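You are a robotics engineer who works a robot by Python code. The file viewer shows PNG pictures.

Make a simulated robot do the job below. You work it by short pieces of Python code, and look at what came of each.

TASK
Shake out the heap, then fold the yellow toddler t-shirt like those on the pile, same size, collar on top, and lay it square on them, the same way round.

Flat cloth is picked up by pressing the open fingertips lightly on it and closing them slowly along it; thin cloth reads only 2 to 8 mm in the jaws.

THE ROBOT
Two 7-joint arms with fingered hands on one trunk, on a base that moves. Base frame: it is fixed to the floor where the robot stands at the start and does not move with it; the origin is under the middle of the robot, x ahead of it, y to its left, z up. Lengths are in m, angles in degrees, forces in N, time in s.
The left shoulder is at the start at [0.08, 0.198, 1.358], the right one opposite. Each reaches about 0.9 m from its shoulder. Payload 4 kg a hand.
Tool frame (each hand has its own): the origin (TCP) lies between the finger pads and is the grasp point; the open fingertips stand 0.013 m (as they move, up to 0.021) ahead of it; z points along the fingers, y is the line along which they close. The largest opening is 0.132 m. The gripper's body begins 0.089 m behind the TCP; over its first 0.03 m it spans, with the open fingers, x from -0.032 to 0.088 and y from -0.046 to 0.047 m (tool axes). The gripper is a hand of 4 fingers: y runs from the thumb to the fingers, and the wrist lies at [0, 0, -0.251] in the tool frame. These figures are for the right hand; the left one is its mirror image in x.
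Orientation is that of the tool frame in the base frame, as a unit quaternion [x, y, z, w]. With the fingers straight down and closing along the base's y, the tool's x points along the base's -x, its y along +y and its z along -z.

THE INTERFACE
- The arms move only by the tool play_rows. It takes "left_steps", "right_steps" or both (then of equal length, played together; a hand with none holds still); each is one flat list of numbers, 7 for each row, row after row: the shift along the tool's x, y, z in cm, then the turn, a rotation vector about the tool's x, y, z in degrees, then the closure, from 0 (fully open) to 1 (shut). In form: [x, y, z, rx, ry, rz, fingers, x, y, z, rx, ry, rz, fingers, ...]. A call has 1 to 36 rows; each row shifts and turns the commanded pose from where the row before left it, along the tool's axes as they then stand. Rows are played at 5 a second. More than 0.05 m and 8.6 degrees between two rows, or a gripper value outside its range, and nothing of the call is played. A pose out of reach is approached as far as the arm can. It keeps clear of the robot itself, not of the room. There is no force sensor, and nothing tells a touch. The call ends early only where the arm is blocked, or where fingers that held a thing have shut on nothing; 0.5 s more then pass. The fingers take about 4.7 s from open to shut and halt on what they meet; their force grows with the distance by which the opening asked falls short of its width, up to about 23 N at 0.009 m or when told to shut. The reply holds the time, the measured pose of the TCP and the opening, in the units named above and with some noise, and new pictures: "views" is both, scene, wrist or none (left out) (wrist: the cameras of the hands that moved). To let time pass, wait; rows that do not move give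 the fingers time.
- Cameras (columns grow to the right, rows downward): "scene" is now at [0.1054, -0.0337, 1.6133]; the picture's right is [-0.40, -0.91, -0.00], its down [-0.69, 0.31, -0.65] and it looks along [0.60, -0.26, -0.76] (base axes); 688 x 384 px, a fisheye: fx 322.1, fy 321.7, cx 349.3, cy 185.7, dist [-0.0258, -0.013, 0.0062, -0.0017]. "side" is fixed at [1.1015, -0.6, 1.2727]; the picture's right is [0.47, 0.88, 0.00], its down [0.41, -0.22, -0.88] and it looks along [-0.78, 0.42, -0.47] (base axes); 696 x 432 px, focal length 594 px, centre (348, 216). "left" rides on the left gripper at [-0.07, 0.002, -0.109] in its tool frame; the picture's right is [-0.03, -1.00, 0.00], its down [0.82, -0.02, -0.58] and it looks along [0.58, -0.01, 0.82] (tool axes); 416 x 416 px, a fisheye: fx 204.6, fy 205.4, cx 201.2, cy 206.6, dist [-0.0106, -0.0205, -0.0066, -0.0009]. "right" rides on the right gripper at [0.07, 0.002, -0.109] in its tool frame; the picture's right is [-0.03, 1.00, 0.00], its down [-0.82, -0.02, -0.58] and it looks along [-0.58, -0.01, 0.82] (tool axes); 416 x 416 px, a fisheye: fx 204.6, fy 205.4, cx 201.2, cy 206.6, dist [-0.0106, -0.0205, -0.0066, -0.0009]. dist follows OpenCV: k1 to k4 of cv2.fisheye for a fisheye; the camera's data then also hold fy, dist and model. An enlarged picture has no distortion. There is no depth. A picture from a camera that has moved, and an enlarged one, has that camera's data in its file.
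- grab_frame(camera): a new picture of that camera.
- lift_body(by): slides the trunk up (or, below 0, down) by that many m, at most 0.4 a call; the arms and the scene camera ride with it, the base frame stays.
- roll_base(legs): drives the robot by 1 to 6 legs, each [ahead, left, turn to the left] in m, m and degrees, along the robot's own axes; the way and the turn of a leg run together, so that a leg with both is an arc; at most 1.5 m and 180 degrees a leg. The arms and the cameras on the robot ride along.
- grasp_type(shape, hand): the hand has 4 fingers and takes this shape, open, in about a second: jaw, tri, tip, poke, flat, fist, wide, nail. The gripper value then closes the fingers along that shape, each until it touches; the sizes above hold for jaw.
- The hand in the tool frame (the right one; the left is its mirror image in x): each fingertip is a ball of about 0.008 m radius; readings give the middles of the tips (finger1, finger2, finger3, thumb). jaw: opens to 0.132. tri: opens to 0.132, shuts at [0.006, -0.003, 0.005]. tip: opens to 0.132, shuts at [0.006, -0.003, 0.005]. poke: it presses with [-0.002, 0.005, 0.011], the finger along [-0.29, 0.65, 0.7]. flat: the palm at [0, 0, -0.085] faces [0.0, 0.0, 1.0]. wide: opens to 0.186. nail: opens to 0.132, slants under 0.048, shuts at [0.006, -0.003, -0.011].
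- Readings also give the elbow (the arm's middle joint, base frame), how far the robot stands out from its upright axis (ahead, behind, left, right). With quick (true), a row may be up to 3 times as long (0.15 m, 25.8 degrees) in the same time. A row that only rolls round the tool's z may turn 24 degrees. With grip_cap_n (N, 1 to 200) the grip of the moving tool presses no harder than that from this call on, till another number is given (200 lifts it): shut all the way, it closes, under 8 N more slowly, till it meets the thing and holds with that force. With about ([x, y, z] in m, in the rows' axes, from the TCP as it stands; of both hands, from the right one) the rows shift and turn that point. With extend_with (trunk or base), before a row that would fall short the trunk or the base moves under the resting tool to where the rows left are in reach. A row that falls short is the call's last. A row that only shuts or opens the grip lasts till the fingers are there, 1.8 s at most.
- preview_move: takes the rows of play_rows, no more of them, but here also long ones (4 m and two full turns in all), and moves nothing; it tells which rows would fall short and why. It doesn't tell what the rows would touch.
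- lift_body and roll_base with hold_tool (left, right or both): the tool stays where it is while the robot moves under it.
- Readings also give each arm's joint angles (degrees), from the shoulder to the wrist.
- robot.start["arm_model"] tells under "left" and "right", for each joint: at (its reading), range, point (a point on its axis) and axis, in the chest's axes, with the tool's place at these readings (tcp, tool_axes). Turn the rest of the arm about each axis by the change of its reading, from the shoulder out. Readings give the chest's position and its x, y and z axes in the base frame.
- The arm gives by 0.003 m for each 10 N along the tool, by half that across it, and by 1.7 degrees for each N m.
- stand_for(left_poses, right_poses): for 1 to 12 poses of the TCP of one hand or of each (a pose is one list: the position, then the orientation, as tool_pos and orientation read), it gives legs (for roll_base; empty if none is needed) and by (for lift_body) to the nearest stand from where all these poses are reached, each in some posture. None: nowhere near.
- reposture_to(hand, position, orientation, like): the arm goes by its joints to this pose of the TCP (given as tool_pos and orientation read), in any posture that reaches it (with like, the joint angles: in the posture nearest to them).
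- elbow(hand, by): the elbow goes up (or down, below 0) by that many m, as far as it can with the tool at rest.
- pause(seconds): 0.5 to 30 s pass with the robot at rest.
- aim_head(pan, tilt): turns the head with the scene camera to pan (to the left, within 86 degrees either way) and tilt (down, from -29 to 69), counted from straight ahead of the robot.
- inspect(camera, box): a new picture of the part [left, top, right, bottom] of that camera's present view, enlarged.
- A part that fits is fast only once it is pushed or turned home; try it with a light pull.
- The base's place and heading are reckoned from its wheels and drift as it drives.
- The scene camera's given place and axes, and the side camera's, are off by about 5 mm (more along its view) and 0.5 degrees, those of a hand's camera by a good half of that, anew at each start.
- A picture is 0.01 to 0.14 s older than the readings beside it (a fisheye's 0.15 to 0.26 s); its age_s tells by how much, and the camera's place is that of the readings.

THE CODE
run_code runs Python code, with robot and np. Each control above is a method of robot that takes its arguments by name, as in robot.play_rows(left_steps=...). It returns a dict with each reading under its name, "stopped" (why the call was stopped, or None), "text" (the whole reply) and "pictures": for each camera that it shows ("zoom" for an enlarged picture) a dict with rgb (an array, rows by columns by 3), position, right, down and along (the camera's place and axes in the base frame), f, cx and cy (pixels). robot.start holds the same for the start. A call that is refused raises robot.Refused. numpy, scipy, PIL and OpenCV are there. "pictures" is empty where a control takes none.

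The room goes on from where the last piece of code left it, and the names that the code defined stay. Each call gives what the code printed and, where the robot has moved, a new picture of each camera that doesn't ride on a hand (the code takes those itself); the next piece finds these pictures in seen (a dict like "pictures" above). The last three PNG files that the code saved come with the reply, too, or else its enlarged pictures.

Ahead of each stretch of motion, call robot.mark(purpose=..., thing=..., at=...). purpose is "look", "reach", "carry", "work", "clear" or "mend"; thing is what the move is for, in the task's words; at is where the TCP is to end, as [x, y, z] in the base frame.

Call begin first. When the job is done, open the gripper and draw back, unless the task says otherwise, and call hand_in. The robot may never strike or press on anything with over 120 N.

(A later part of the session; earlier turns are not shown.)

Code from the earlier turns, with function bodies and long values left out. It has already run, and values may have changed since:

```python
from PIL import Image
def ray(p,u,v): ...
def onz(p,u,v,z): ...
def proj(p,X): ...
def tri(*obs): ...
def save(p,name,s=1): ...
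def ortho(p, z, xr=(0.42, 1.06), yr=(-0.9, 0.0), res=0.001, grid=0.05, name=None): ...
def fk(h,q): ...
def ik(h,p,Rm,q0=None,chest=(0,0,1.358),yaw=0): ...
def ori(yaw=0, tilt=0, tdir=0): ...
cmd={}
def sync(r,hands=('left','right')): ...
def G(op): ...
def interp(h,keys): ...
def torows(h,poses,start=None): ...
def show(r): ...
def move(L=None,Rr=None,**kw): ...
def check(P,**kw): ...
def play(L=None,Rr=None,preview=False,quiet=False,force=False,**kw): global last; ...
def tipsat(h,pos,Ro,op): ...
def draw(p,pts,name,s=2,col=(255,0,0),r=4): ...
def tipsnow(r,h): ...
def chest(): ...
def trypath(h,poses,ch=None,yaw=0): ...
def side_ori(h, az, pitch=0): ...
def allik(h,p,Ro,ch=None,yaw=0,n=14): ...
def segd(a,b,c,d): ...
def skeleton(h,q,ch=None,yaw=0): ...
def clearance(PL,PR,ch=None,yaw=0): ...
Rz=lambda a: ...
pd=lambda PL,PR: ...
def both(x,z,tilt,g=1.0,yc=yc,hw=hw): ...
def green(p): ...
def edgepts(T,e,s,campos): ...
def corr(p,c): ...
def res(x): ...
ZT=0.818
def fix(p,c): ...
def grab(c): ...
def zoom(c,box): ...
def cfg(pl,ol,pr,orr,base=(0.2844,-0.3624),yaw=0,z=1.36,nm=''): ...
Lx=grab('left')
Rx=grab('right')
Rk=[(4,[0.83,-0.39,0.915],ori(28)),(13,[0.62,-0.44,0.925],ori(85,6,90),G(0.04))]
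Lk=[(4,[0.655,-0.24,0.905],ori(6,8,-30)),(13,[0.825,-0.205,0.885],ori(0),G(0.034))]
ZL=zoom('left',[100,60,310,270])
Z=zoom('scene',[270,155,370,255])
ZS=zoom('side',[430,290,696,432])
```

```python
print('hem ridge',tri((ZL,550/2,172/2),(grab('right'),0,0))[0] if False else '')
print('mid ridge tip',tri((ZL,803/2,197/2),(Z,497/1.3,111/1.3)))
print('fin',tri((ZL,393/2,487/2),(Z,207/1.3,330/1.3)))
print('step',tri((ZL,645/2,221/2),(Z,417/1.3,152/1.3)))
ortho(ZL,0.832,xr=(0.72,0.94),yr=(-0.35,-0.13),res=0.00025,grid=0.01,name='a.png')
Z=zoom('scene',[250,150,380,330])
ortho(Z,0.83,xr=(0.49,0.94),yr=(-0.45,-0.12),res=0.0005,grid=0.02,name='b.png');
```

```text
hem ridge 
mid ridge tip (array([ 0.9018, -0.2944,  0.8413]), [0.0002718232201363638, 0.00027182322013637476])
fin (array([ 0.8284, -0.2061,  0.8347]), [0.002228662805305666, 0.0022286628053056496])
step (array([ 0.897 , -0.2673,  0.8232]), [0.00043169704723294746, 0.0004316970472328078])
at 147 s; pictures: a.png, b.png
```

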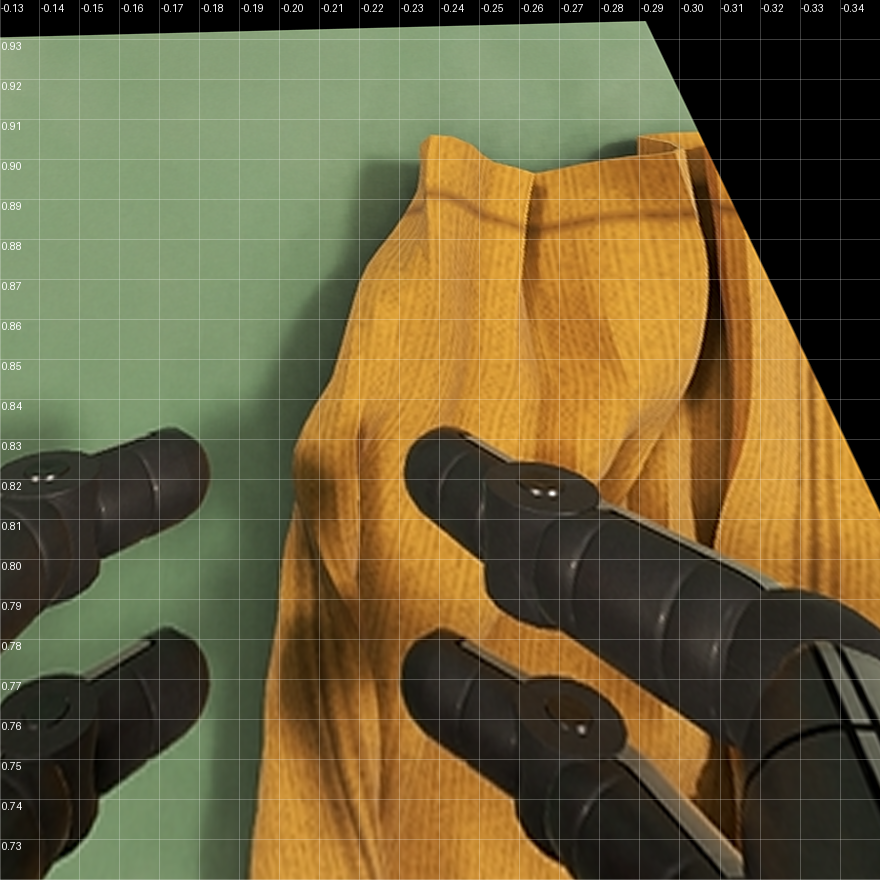

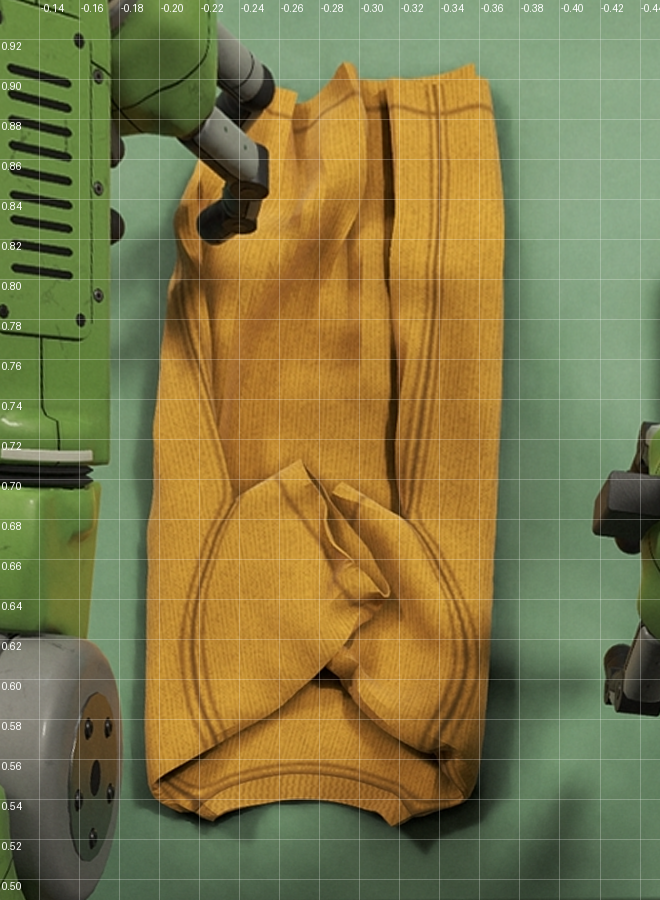

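```python
RoH=ori(-20,9,-110)
Lk=[(3,[0.85,-0.211,0.858],RoH,G(0.044)),(6,[0.853,-0.212,0.8345],RoH,G(0.044))]
w,q=trypath('left',interp('left',Lk));print(w,q[-1].round(0))
r=move(Lk,None)
ZL=zoom('left',[100,60,310,270]);save(ZL,'a.png',2)
```

```text
8.082593049419214e-06 [  -1.    4.   26.   71.  142.  130. -154.]
t 148.5 stopped None
left [ 0.8541 -0.2123  0.8378] err [ 1.1 -0.3  3.3] ang 0.6 open 0.0436 tip low z [0.8212 0.8204 0.8296 0.8295] q [-1.3, 3.4, 26.3, 71.7, 141.0, 130.6, -154.2] elbow [0.559, -0.17, 1.062]
right [ 0.6191 -0.4396  0.9243] err [-0.9  0.4 -0.7] ang 0.1 open 0.0398 tip low z [0.9102 0.9136 0.9131 0.9092] q [-27.7, -55.9, 60.1, 106.9, 132.9, 138.3, -17.9] elbow [0.355, -0.605, 1.098]
chest [0.3555, -0.3652, 1.3571]
at 148 s; pictures: scene, side, a.png
```

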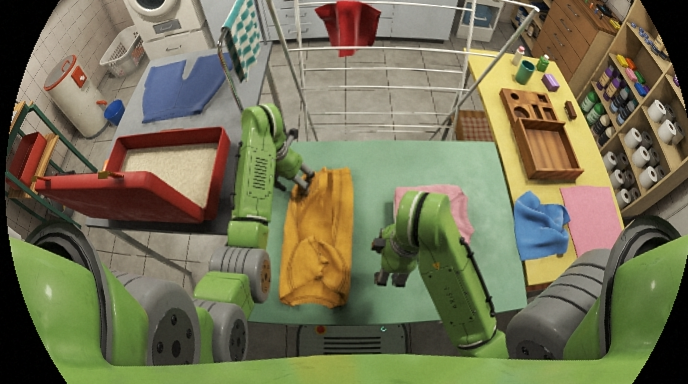

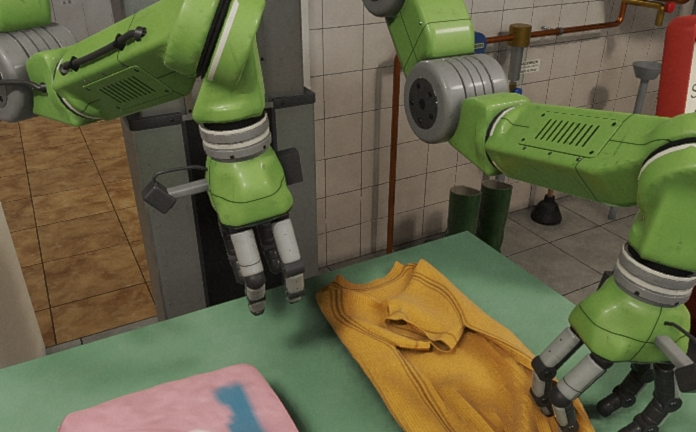

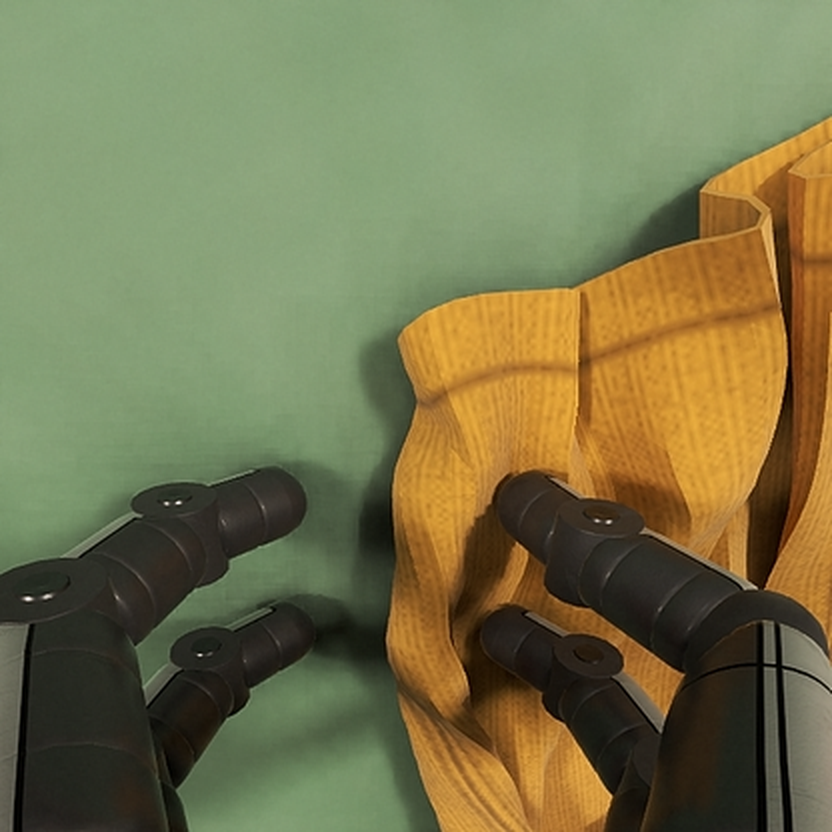

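```python
r=move([(2,[0.853,-0.2125,0.8345],None,G(0.035)),(10,[0.852,-0.215,0.8305],None,1.0),(11,None,None,1.0)],None)
ZL=zoom('left',[100,60,310,270]);save(ZL,'a.png',2)
if r['left_opening']>0.004:
    r=move([(3,[0.853,-0.207,0.85],ori(-16,6,-110)),(8,[0.856,-0.185,0.862],ori(-4,0))],None)
ZL=zoom('left',[100,60,310,270]);save(ZL,'b.png',2)
Z=zoom('scene',[250,150,380,330])
ortho(Z,0.83,xr=(0.49,0.94),yr=(-0.45,-0.12),res=0.0005,grid=0.02,name='c.png');
```

```text
t 152.7 stopped None
left [ 0.8529 -0.2157  0.8333] err [ 0.9 -0.7  2.8] ang 0.2 open 0.0108 tip low z [0.8209 0.8224 0.8236 0.8232] q [-1.6, 3.5, 25.8, 71.4, 141.7, 129.9, -153.5] elbow [0.559, -0.171, 1.061]
right [ 0.6193 -0.4396  0.9242] err [-0.7  0.4 -0.8] ang 0.1 open 0.0398 tip low z [0.9101 0.9135 0.913  0.9091] q [-27.7, -56.0, 60.2, 106.9, 132.9, 138.3, -17.9] elbow [0.355, -0.605, 1.098]
chest [0.356, -0.3652, 1.357]
t 154.6 stopped None
left [ 0.8559 -0.1851  0.8616] err [-0.1 -0.1 -0.4] ang 0.3 open 0.0107 tip low z [0.8502 0.8519 0.8507 0.8505] q [-2.4, 0.5, 30.0, 75.7, 129.6, 135.2, -142.1] elbow [0.553, -0.172, 1.063]
right [ 0.6195 -0.4395  0.9243] err [-0.5  0.5 -0.7] ang 0.1 open 0.0398 tip low z [0.9102 0.9136 0.9131 0.9092] q [-27.7, -56.0, 60.2, 107.0, 132.9, 138.3, -17.9] elbow [0.355, -0.605, 1.098]
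chest [0.3566, -0.3651, 1.357]
at 155 s; pictures: scene, side, a.png, b.png, c.png
```

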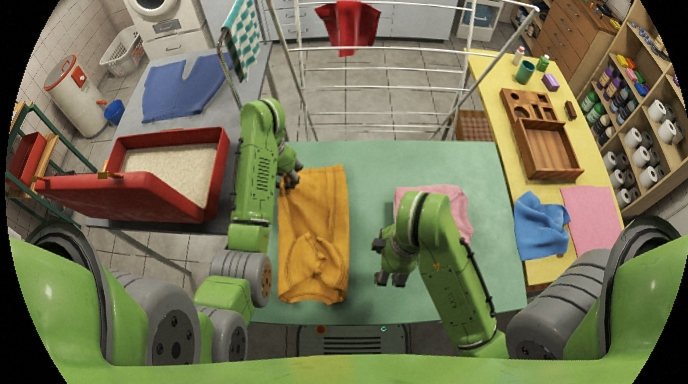

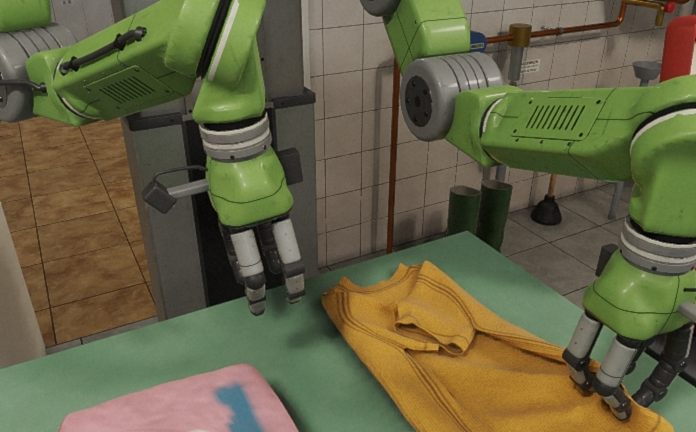

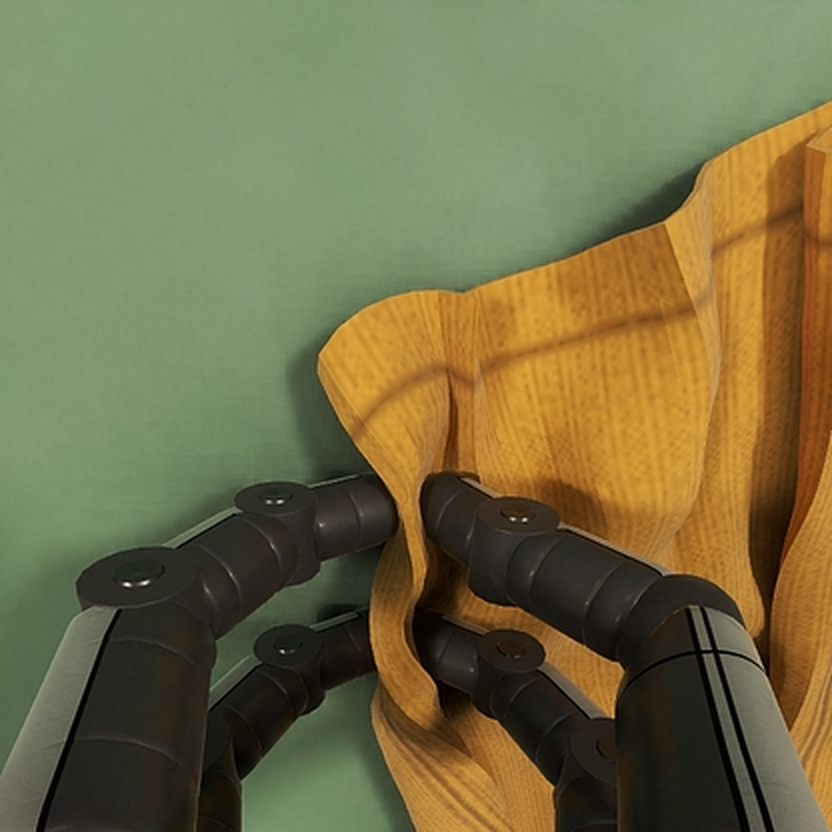

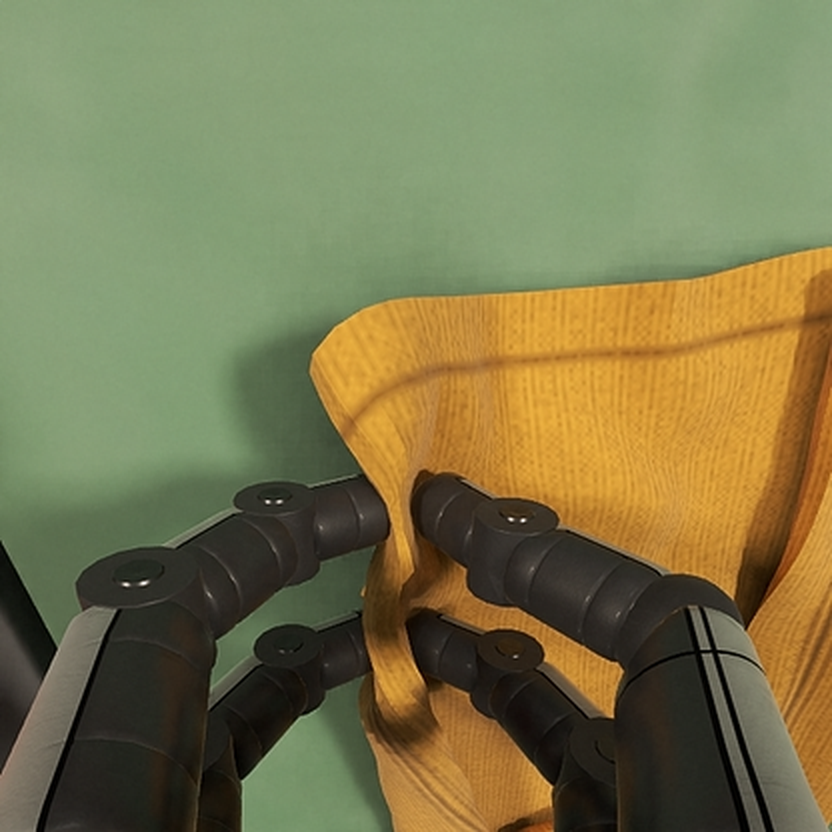

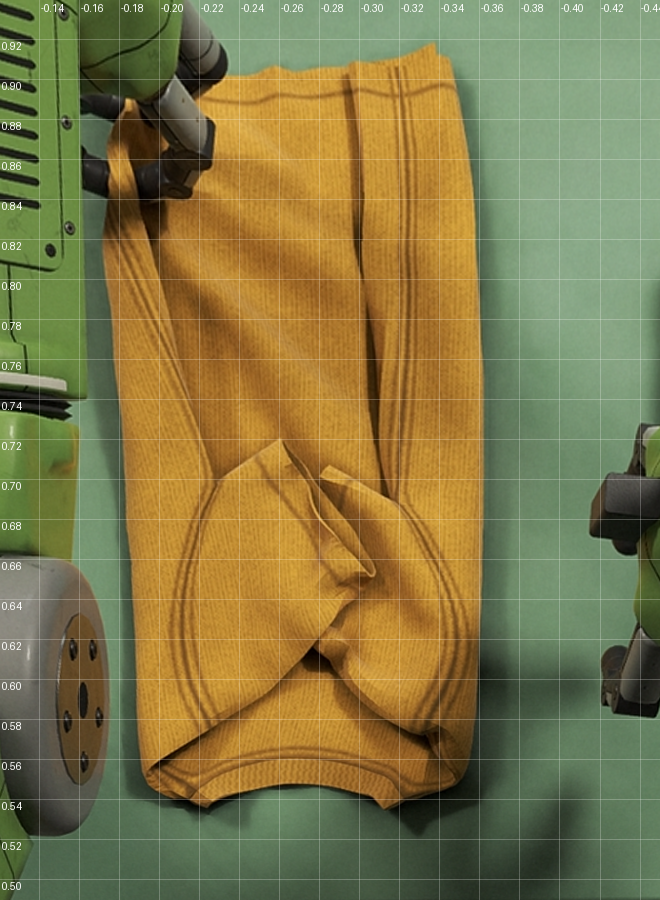

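```python
robot.mark(purpose='work',thing='fold the left hem of the yellow t-shirt in',at=[0.857,-0.236,0.847])
r=move([(4,[0.857,-0.21,0.869],ori(-2,8,90)),(7,[0.857,-0.228,0.861],ori(0,16,90)),(10,[0.857,-0.236,0.848],ori(0,22,90))],None)
ZL=zoom('left',[100,60,310,270]);save(ZL,'a.png',2)
Z=zoom('scene',[250,150,380,330])
ortho(Z,0.83,xr=(0.49,0.94),yr=(-0.45,-0.12),res=0.0005,grid=0.02,name='b.png')
ortho(grab('left'),0.828,xr=(0.66,0.94),yr=(-0.40,-0.12),res=0.0004,grid=0.02,name='c.png');
```

```text
t 157.0 stopped None
left [ 0.8571 -0.2369  0.8477] err [ 0.1 -0.9 -0.3] ang 0.4 open 0.0103 tip low z [0.8395 0.8396 0.8338 0.8335] q [-21.3, 7.4, 25.9, 65.5, 108.6, 134.4, -123.1] elbow [0.569, -0.22, 1.07]
right [ 0.6197 -0.44    0.9242] err [-0.3  0.  -0.8] ang 0.1 open 0.0398 tip low z [0.9101 0.9135 0.913  0.9091] q [-27.8, -56.0, 60.2, 107.0, 132.9, 138.3, -17.8] elbow [0.355, -0.605, 1.098]
chest [0.3569, -0.3658, 1.357]
at 157 s; pictures: scene, side, a.png, b.png, c.png
```

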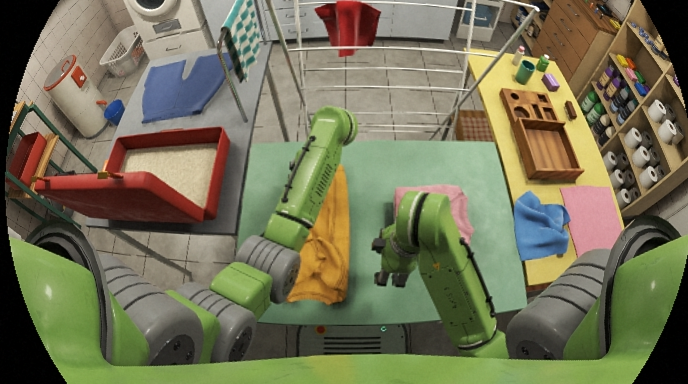

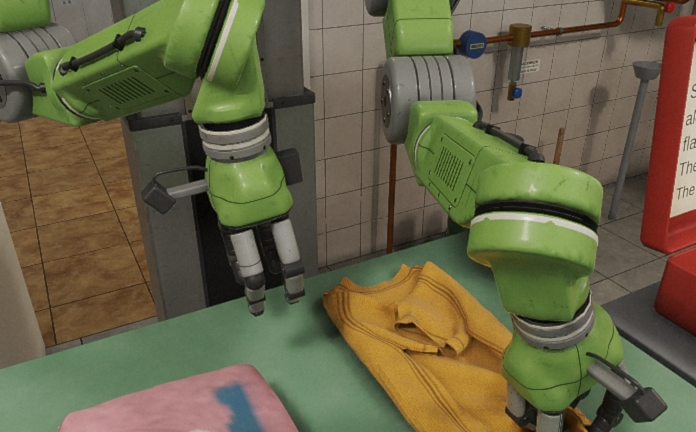

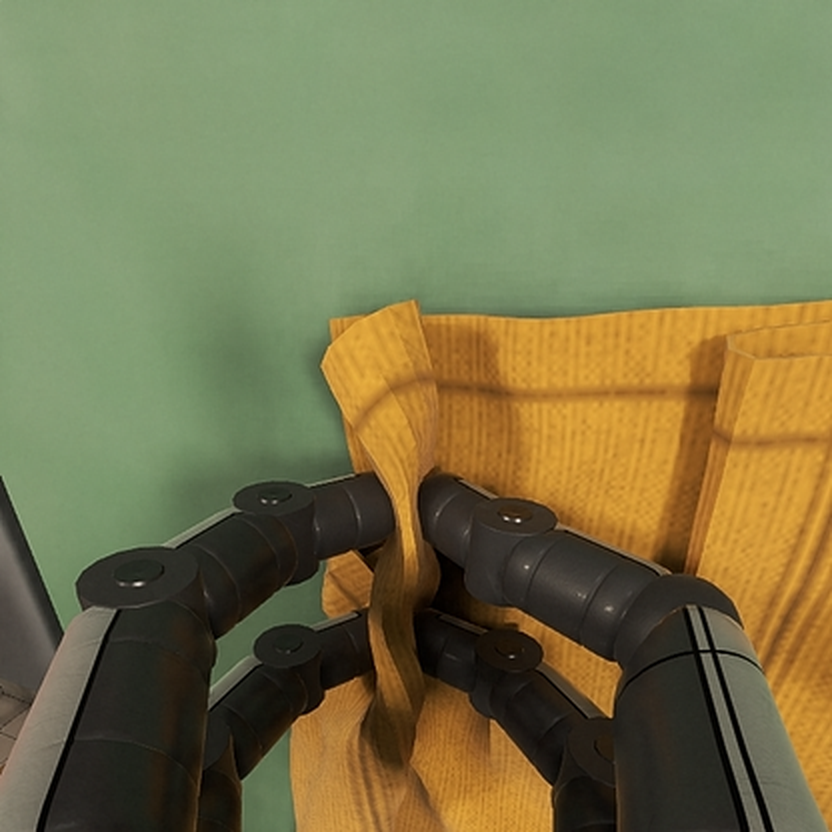

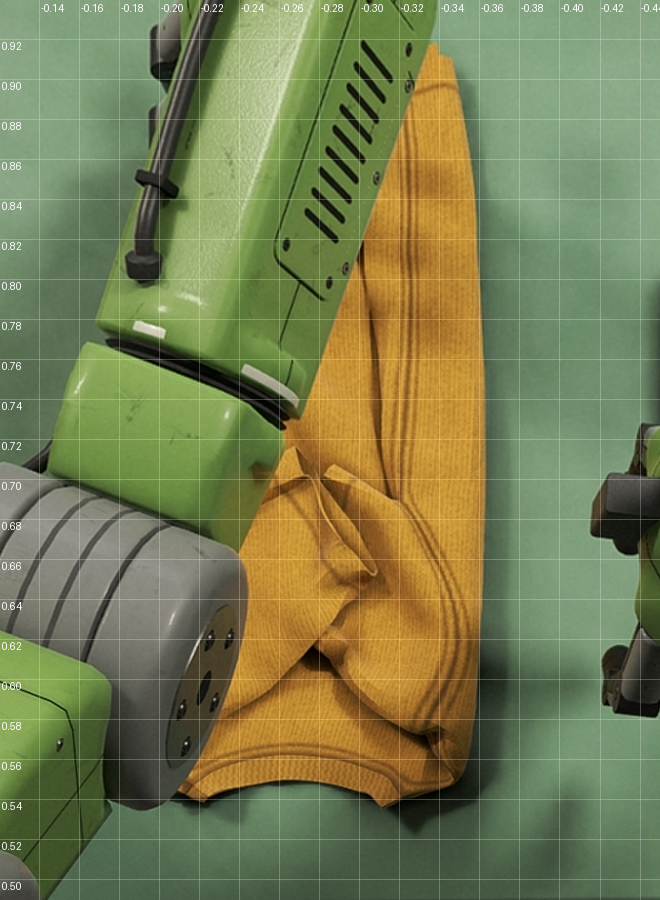

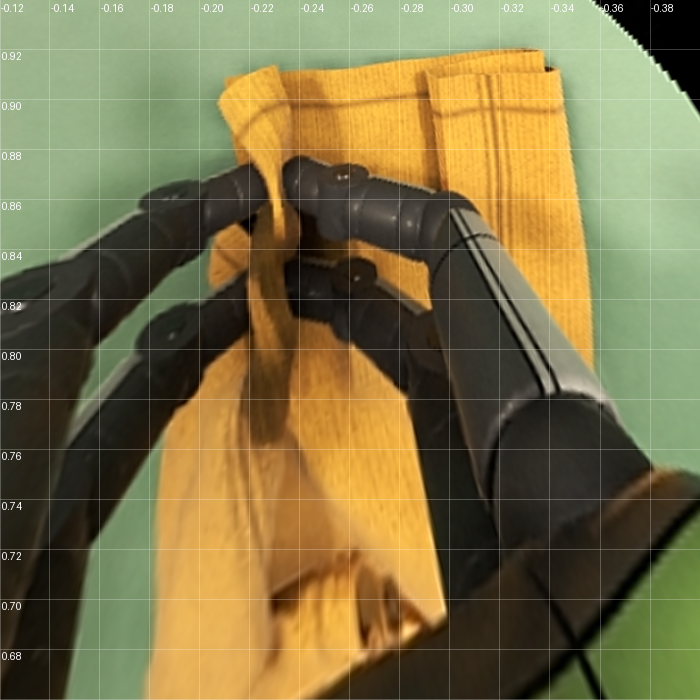

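```python
robot.mark(purpose='clear',thing='let go of the left hem of the yellow t-shirt',at=[0.75,-0.2,0.92])
Lk=[(2,[0.857,-0.234,0.846],None,1.0),(7,[0.857,-0.244,0.850],ori(0,16,90),G(0.028)),(10,[0.856,-0.256,0.866],ori(0,10,90),G(0.032)),(13,[0.835,-0.245,0.90],ori(20,3,90),G(0.036)),(19,[0.72,-0.19,0.925],ori(62,0),G(0.04))]
r=move(Lk,None)
Z=zoom('scene',[250,150,380,330])
ortho(Z,0.83,xr=(0.49,0.94),yr=(-0.45,-0.12),res=0.0005,grid=0.02,name='b.png')
save(zoom('scene',[270,155,370,255]),'a.png',1.3)
save(grab('left'),'c.png',2)
```

```text
t 161.4 stopped None
left [ 0.7205 -0.1911  0.9254] err [ 0.5 -1.1  0.4] ang 0.3 open 0.0376 tip low z [0.9128 0.9117 0.9117 0.9118] q [-4.9, -30.8, 48.8, 100.3, 104.6, 165.0, -98.2] elbow [0.435, -0.168, 1.064]
right [ 0.6194 -0.4396  0.9242] err [-0.6  0.4 -0.8] ang 0.1 open 0.0398 tip low z [0.9101 0.9135 0.913  0.9091] q [-27.7, -56.0, 60.2, 106.9, 132.9, 138.3, -17.9] elbow [0.355, -0.605, 1.098]
chest [0.3561, -0.3652, 1.357]
at 161 s; pictures: scene, side, b.png, a.png, c.png
```

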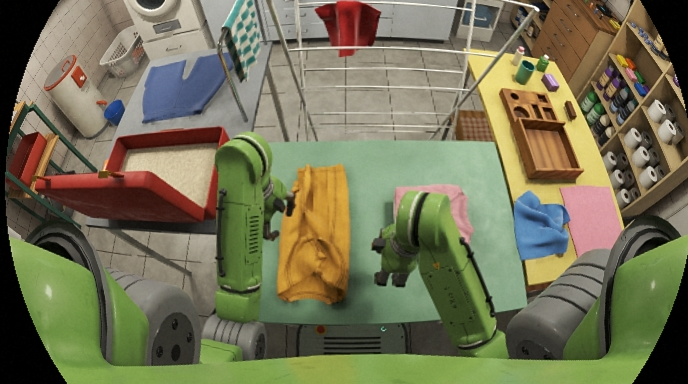

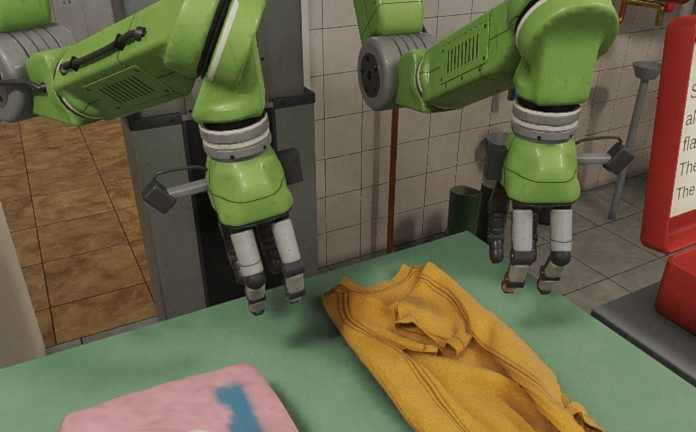

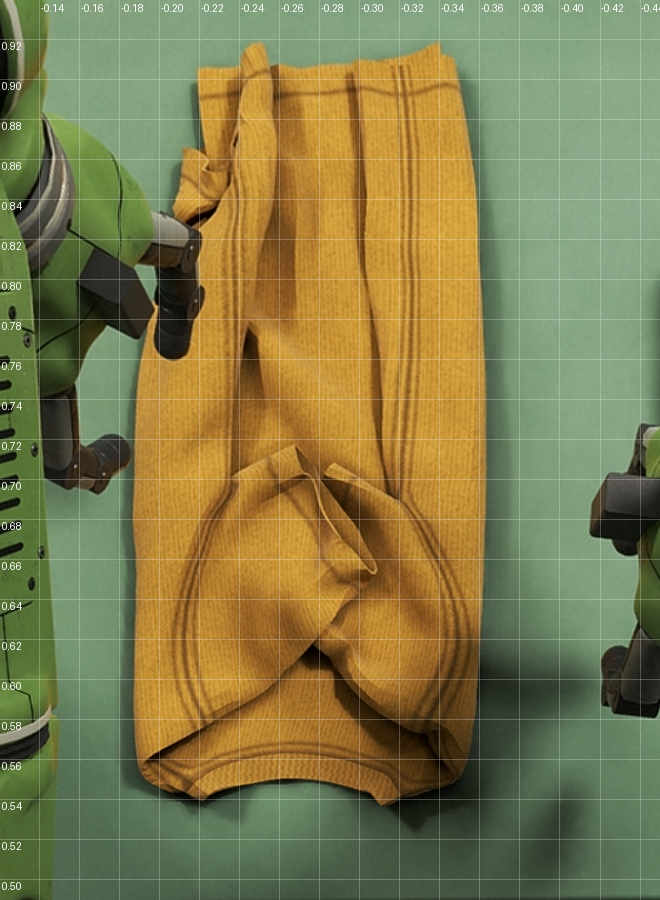

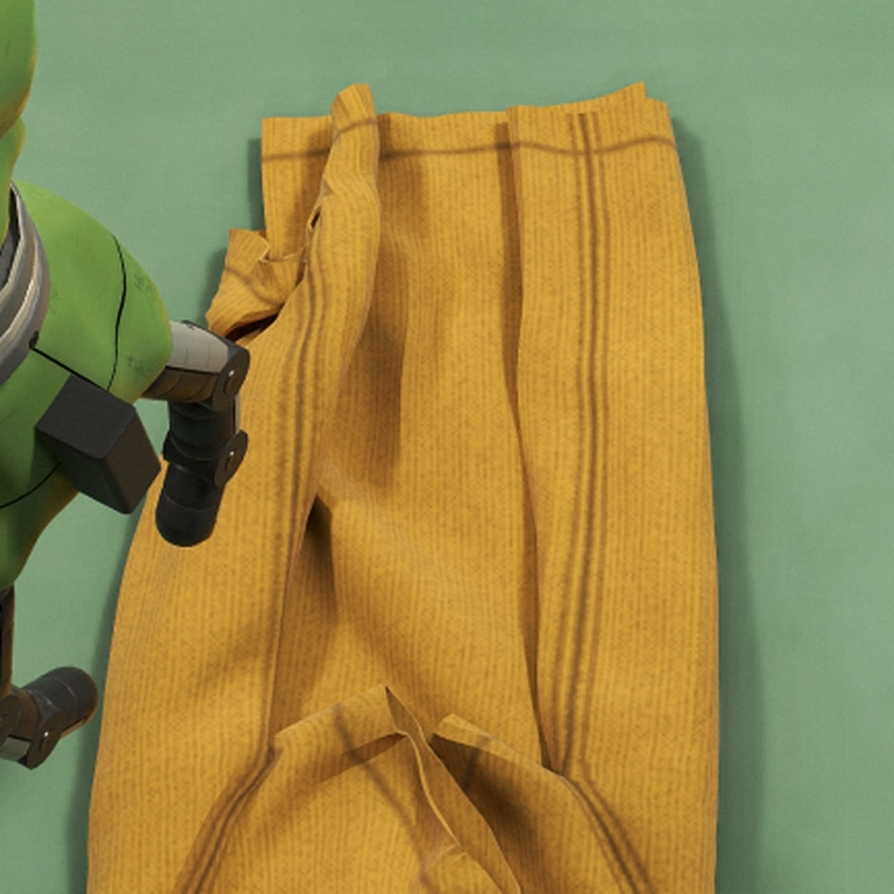

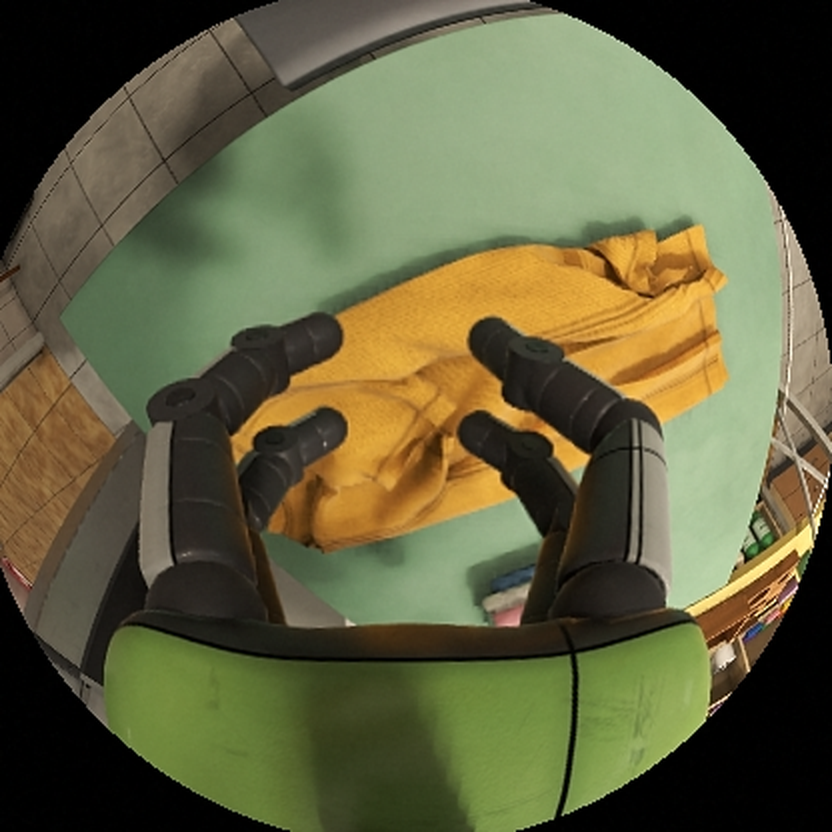

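```python
save(zoom('left',[280,95,375,175]),'a.png',2)
save(zoom('scene',[285,160,330,210]),'b.png',1.3)
save(zoom('side',[490,350,630,432]),'c.png',1.5)
```

```text
at 161 s; pictures: a.png, b.png, c.png
```

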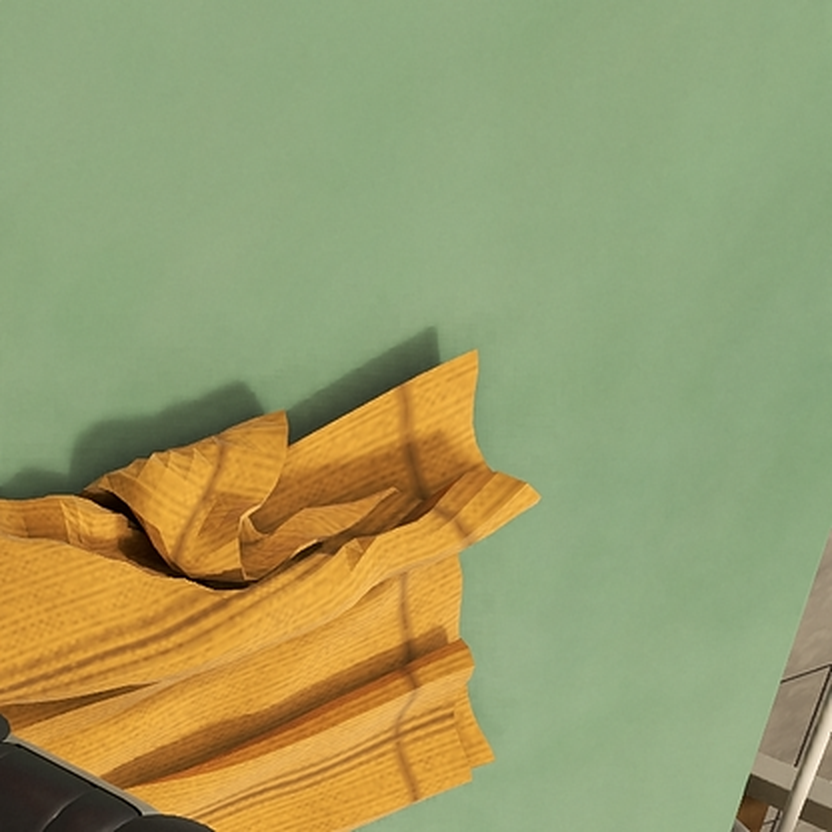

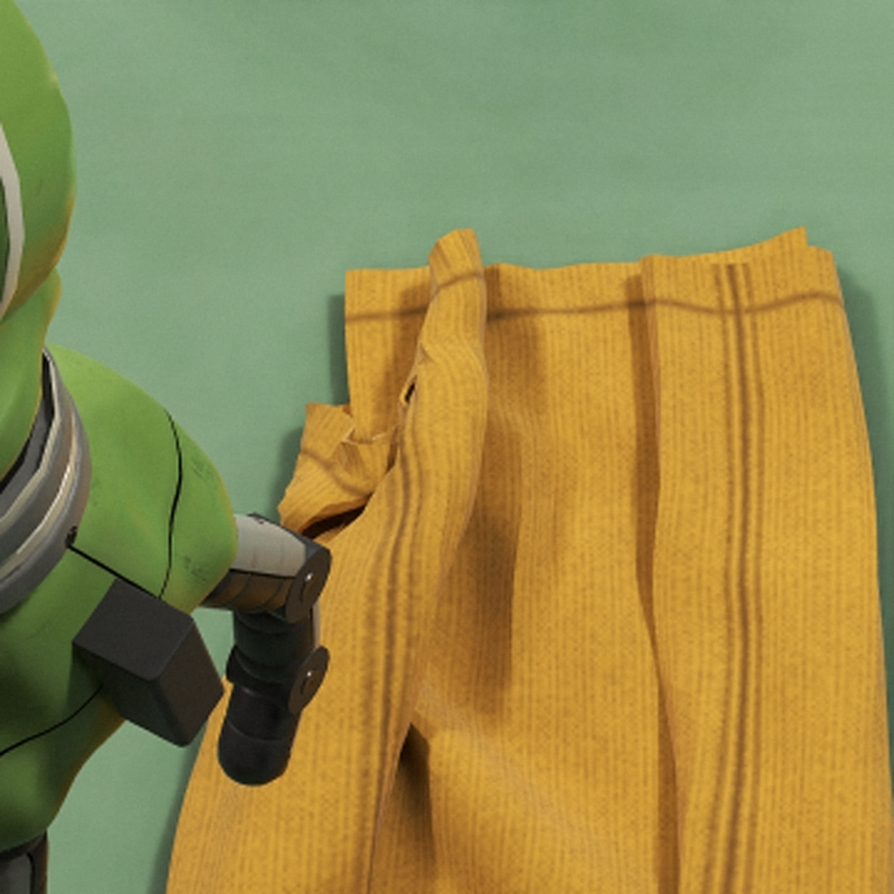

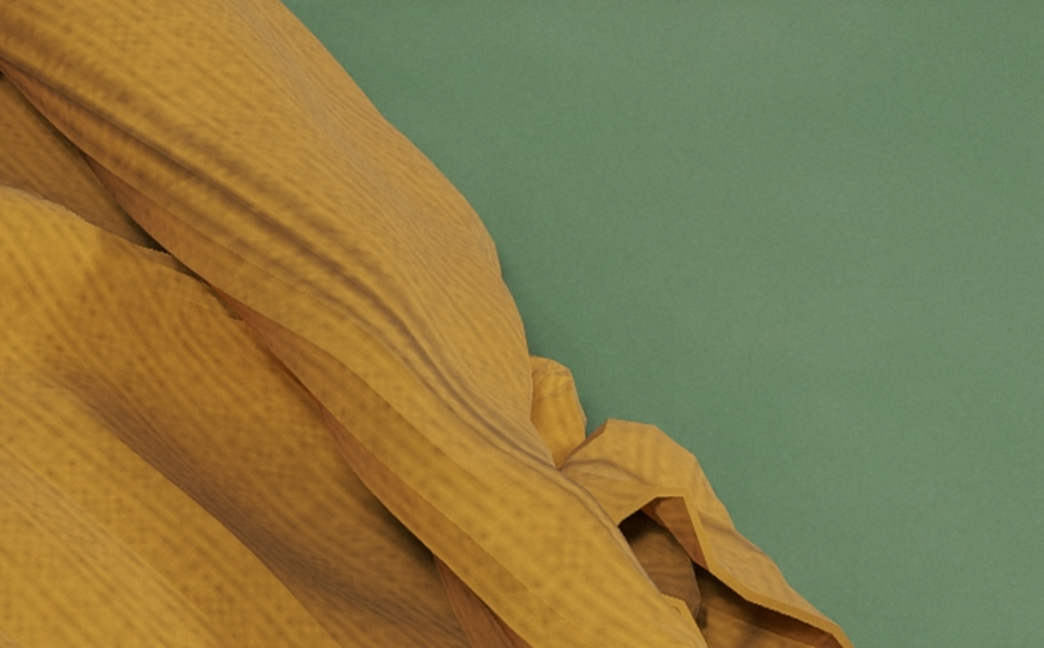

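```python
robot.mark(purpose='reach',thing='shoulder corners of the yellow t-shirt',at=[0.558,-0.186,0.831])
Lk=[(4,[0.65,-0.188,0.90],ori(78)),(9,[0.56,-0.187,0.872],ori(90),G(0.04))]
Rk=[(9,[0.56,-0.357,0.872],ori(90),G(0.04))]
clearance(interp('left',Lk),interp('right',Rk))
r=move(Lk,Rk)
ZL=zoom('left',[100,90,310,300]);ZR=zoom('right',[100,90,310,300])
draw(ZL,tipsat('left',[0.558,-0.186,0.831],ori(90),0.04),'a.png')
draw(ZR,tipsat('right',[0.558,-0.356,0.831],ori(90),0.04),'b.png')
```

```text
ik err 0.0 0.0 q [ -9. -42.   9. 140. 130. 135. -41.] [-59. -44.  51. 100. 130. 134.   9.] clear [0.15 0.14 0.13 0.11 0.1  0.09 0.08 0.06 0.05]
t 164.3 stopped None
left [ 0.5601 -0.1874  0.8718] err [ 0.1 -0.4 -0.2] ang 0.3 open 0.0377 tip low z [0.8591 0.858  0.8582 0.8583] q [-9.6, -50.3, 21.7, 132.9, 131.8, 131.4, -38.3] elbow [0.259, -0.138, 1.083]
right [ 0.5595 -0.3563  0.8718] err [-0.5  0.7 -0.2] ang 0.3 open 0.0398 tip low z [0.8592 0.8588 0.8591 0.8591] q [-58.9, -44.2, 50.5, 100.2, 129.5, 135.0, 8.5] elbow [0.403, -0.616, 1.071]
chest [0.3548, -0.3647, 1.3546]
at 164 s; pictures: scene, side, a.png, b.png
```

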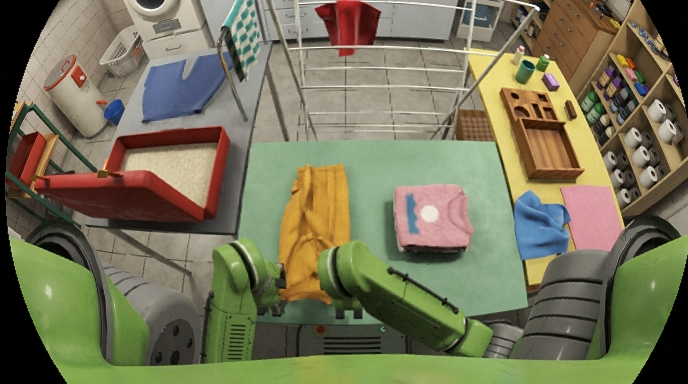

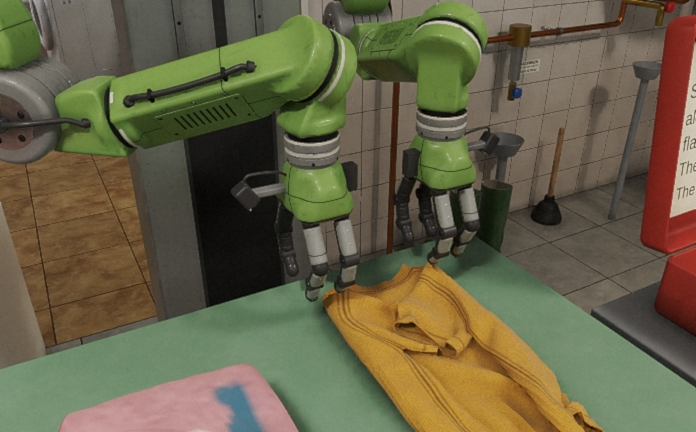

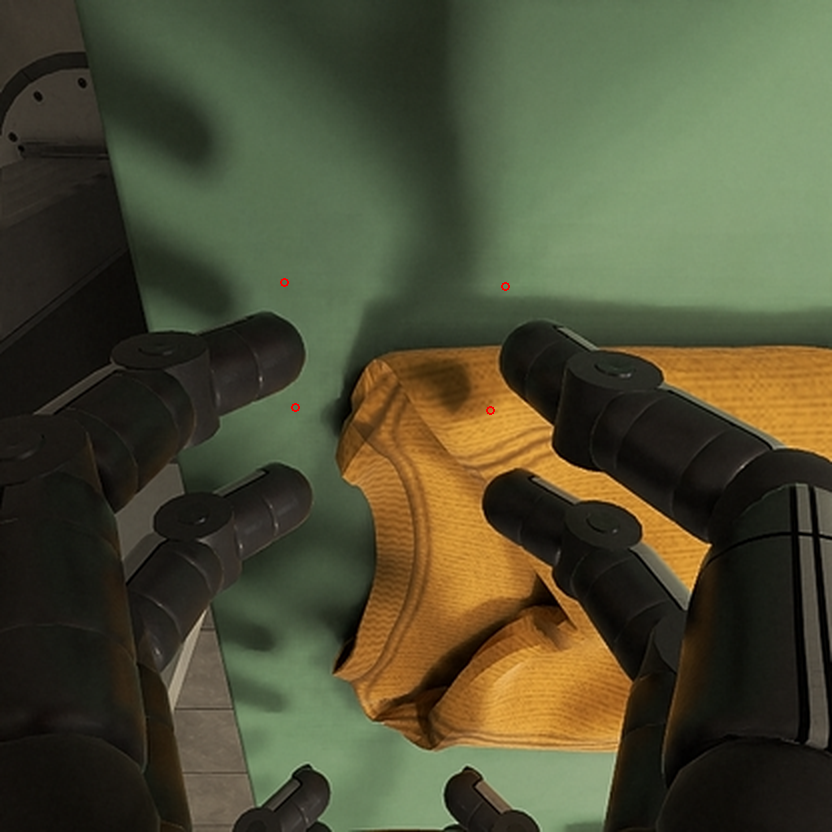

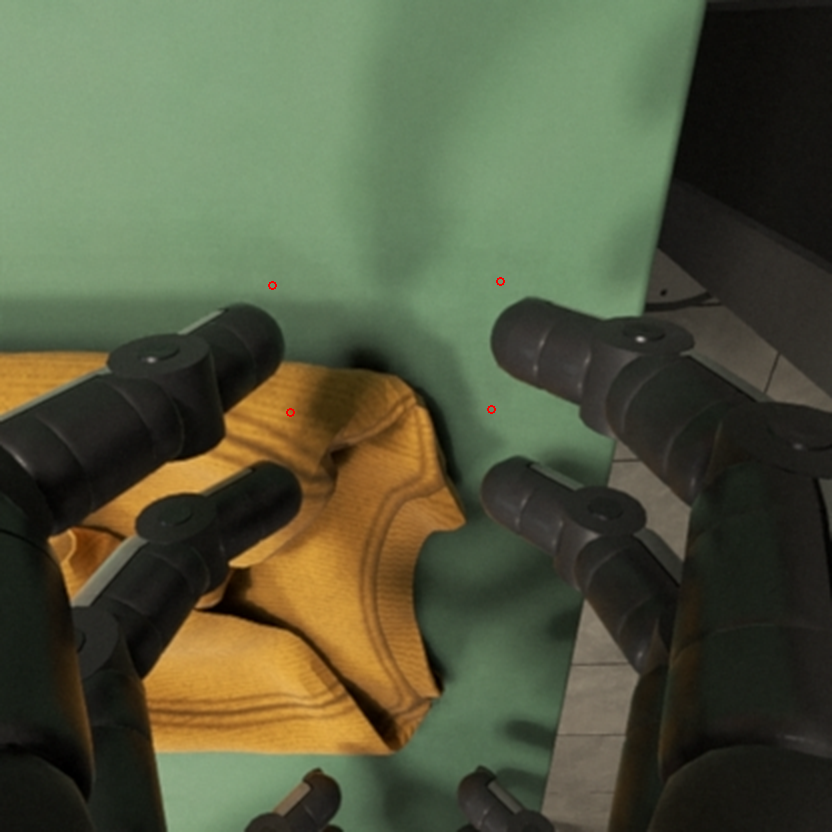

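```python
print(cmd)
ps=zoom('scene',[250,150,380,330])
pd=grab('side')
ortho(ps,ZT+0.005,(0.48,1.0),(-0.45,-0.08),0.0006,0.05,'o1.png')
save(pd,'side.png',2)
```

```text
{'left': (array([ 0.56 , -0.187,  0.872]), Rotation.from_matrix(array([[ 0., -1.,  0.],
                            [-1.,  0.,  0.],
                            [-0.,  0., -1.]])), 0.696969696969697), 'right': (array([ 0.56 , -0.357,  0.872]), Rotation.from_matrix(array([[-0., -1., -0.],
                            [-1.,  0., -0.],
                            [ 0.,  0., -1.]])), 0.696969696969697)}
at 164 s; pictures: o1.png, side.png
```

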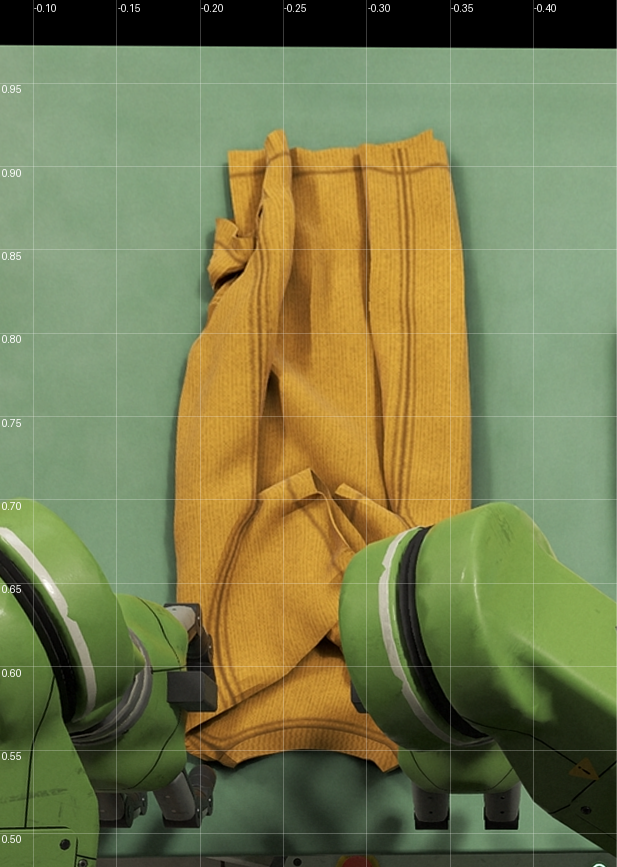

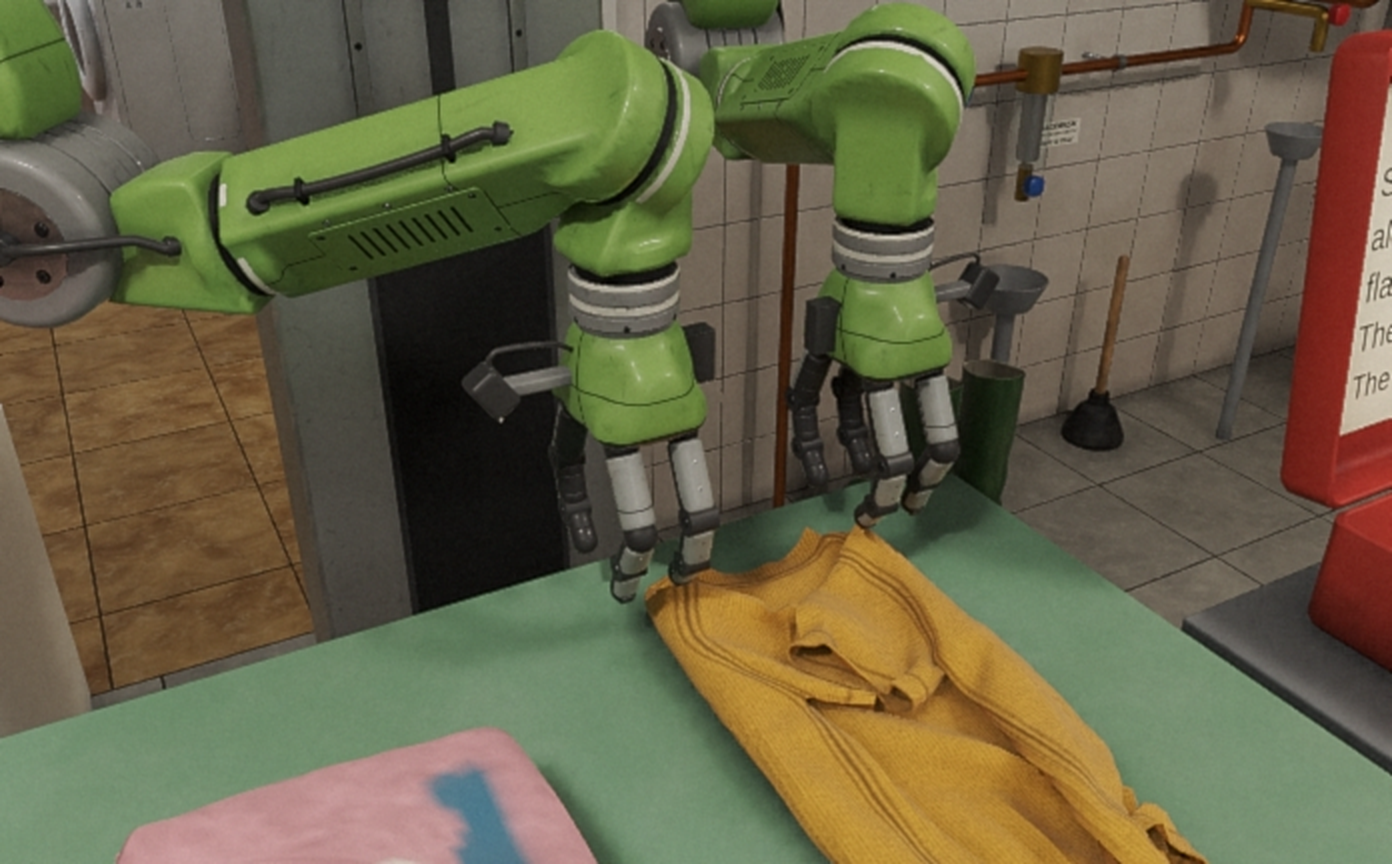

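```python
pl=grab('left');pr=grab('right')
TL=np.array([0.558,-0.189,0.831]);TR=np.array([0.558,-0.353,0.831])
tl=tipsat('left',TL,ori(90),0.04);tr=tipsat('right',TR,ori(90),0.04)
tl[:,2]=ZT+0.004;tr[:,2]=ZT+0.004
draw(pl,tl,'l.png',2.2);draw(pr,tr,'r.png',2.2)
a=ortho(pl,ZT+0.004,(0.49,0.70),(-0.40,-0.12),0.0004,0.02,'ol.png')
b=ortho(pr,ZT+0.004,(0.49,0.70),(-0.42,-0.14),0.0004,0.02,'or.png')
I=Image.new('RGB',(1400,525));I.paste(Image.open('ol.png'),(0,0));I.paste(Image.open('or.png'),(700,0));I.save('olr.png')
draw(pl,tl,'l.png',2.2);draw(pr,tr,'r.png',2.2)
print(tl,tr)
```

```text
[[ 0.53  -0.207  0.822]
 [ 0.53  -0.171  0.822]
 [ 0.586 -0.171  0.822]
 [ 0.586 -0.207  0.822]] [[ 0.53  -0.371  0.822]
 [ 0.53  -0.335  0.822]
 [ 0.586 -0.335  0.822]
 [ 0.586 -0.371  0.822]]
at 164 s; pictures: olr.png, l.png, r.png
```

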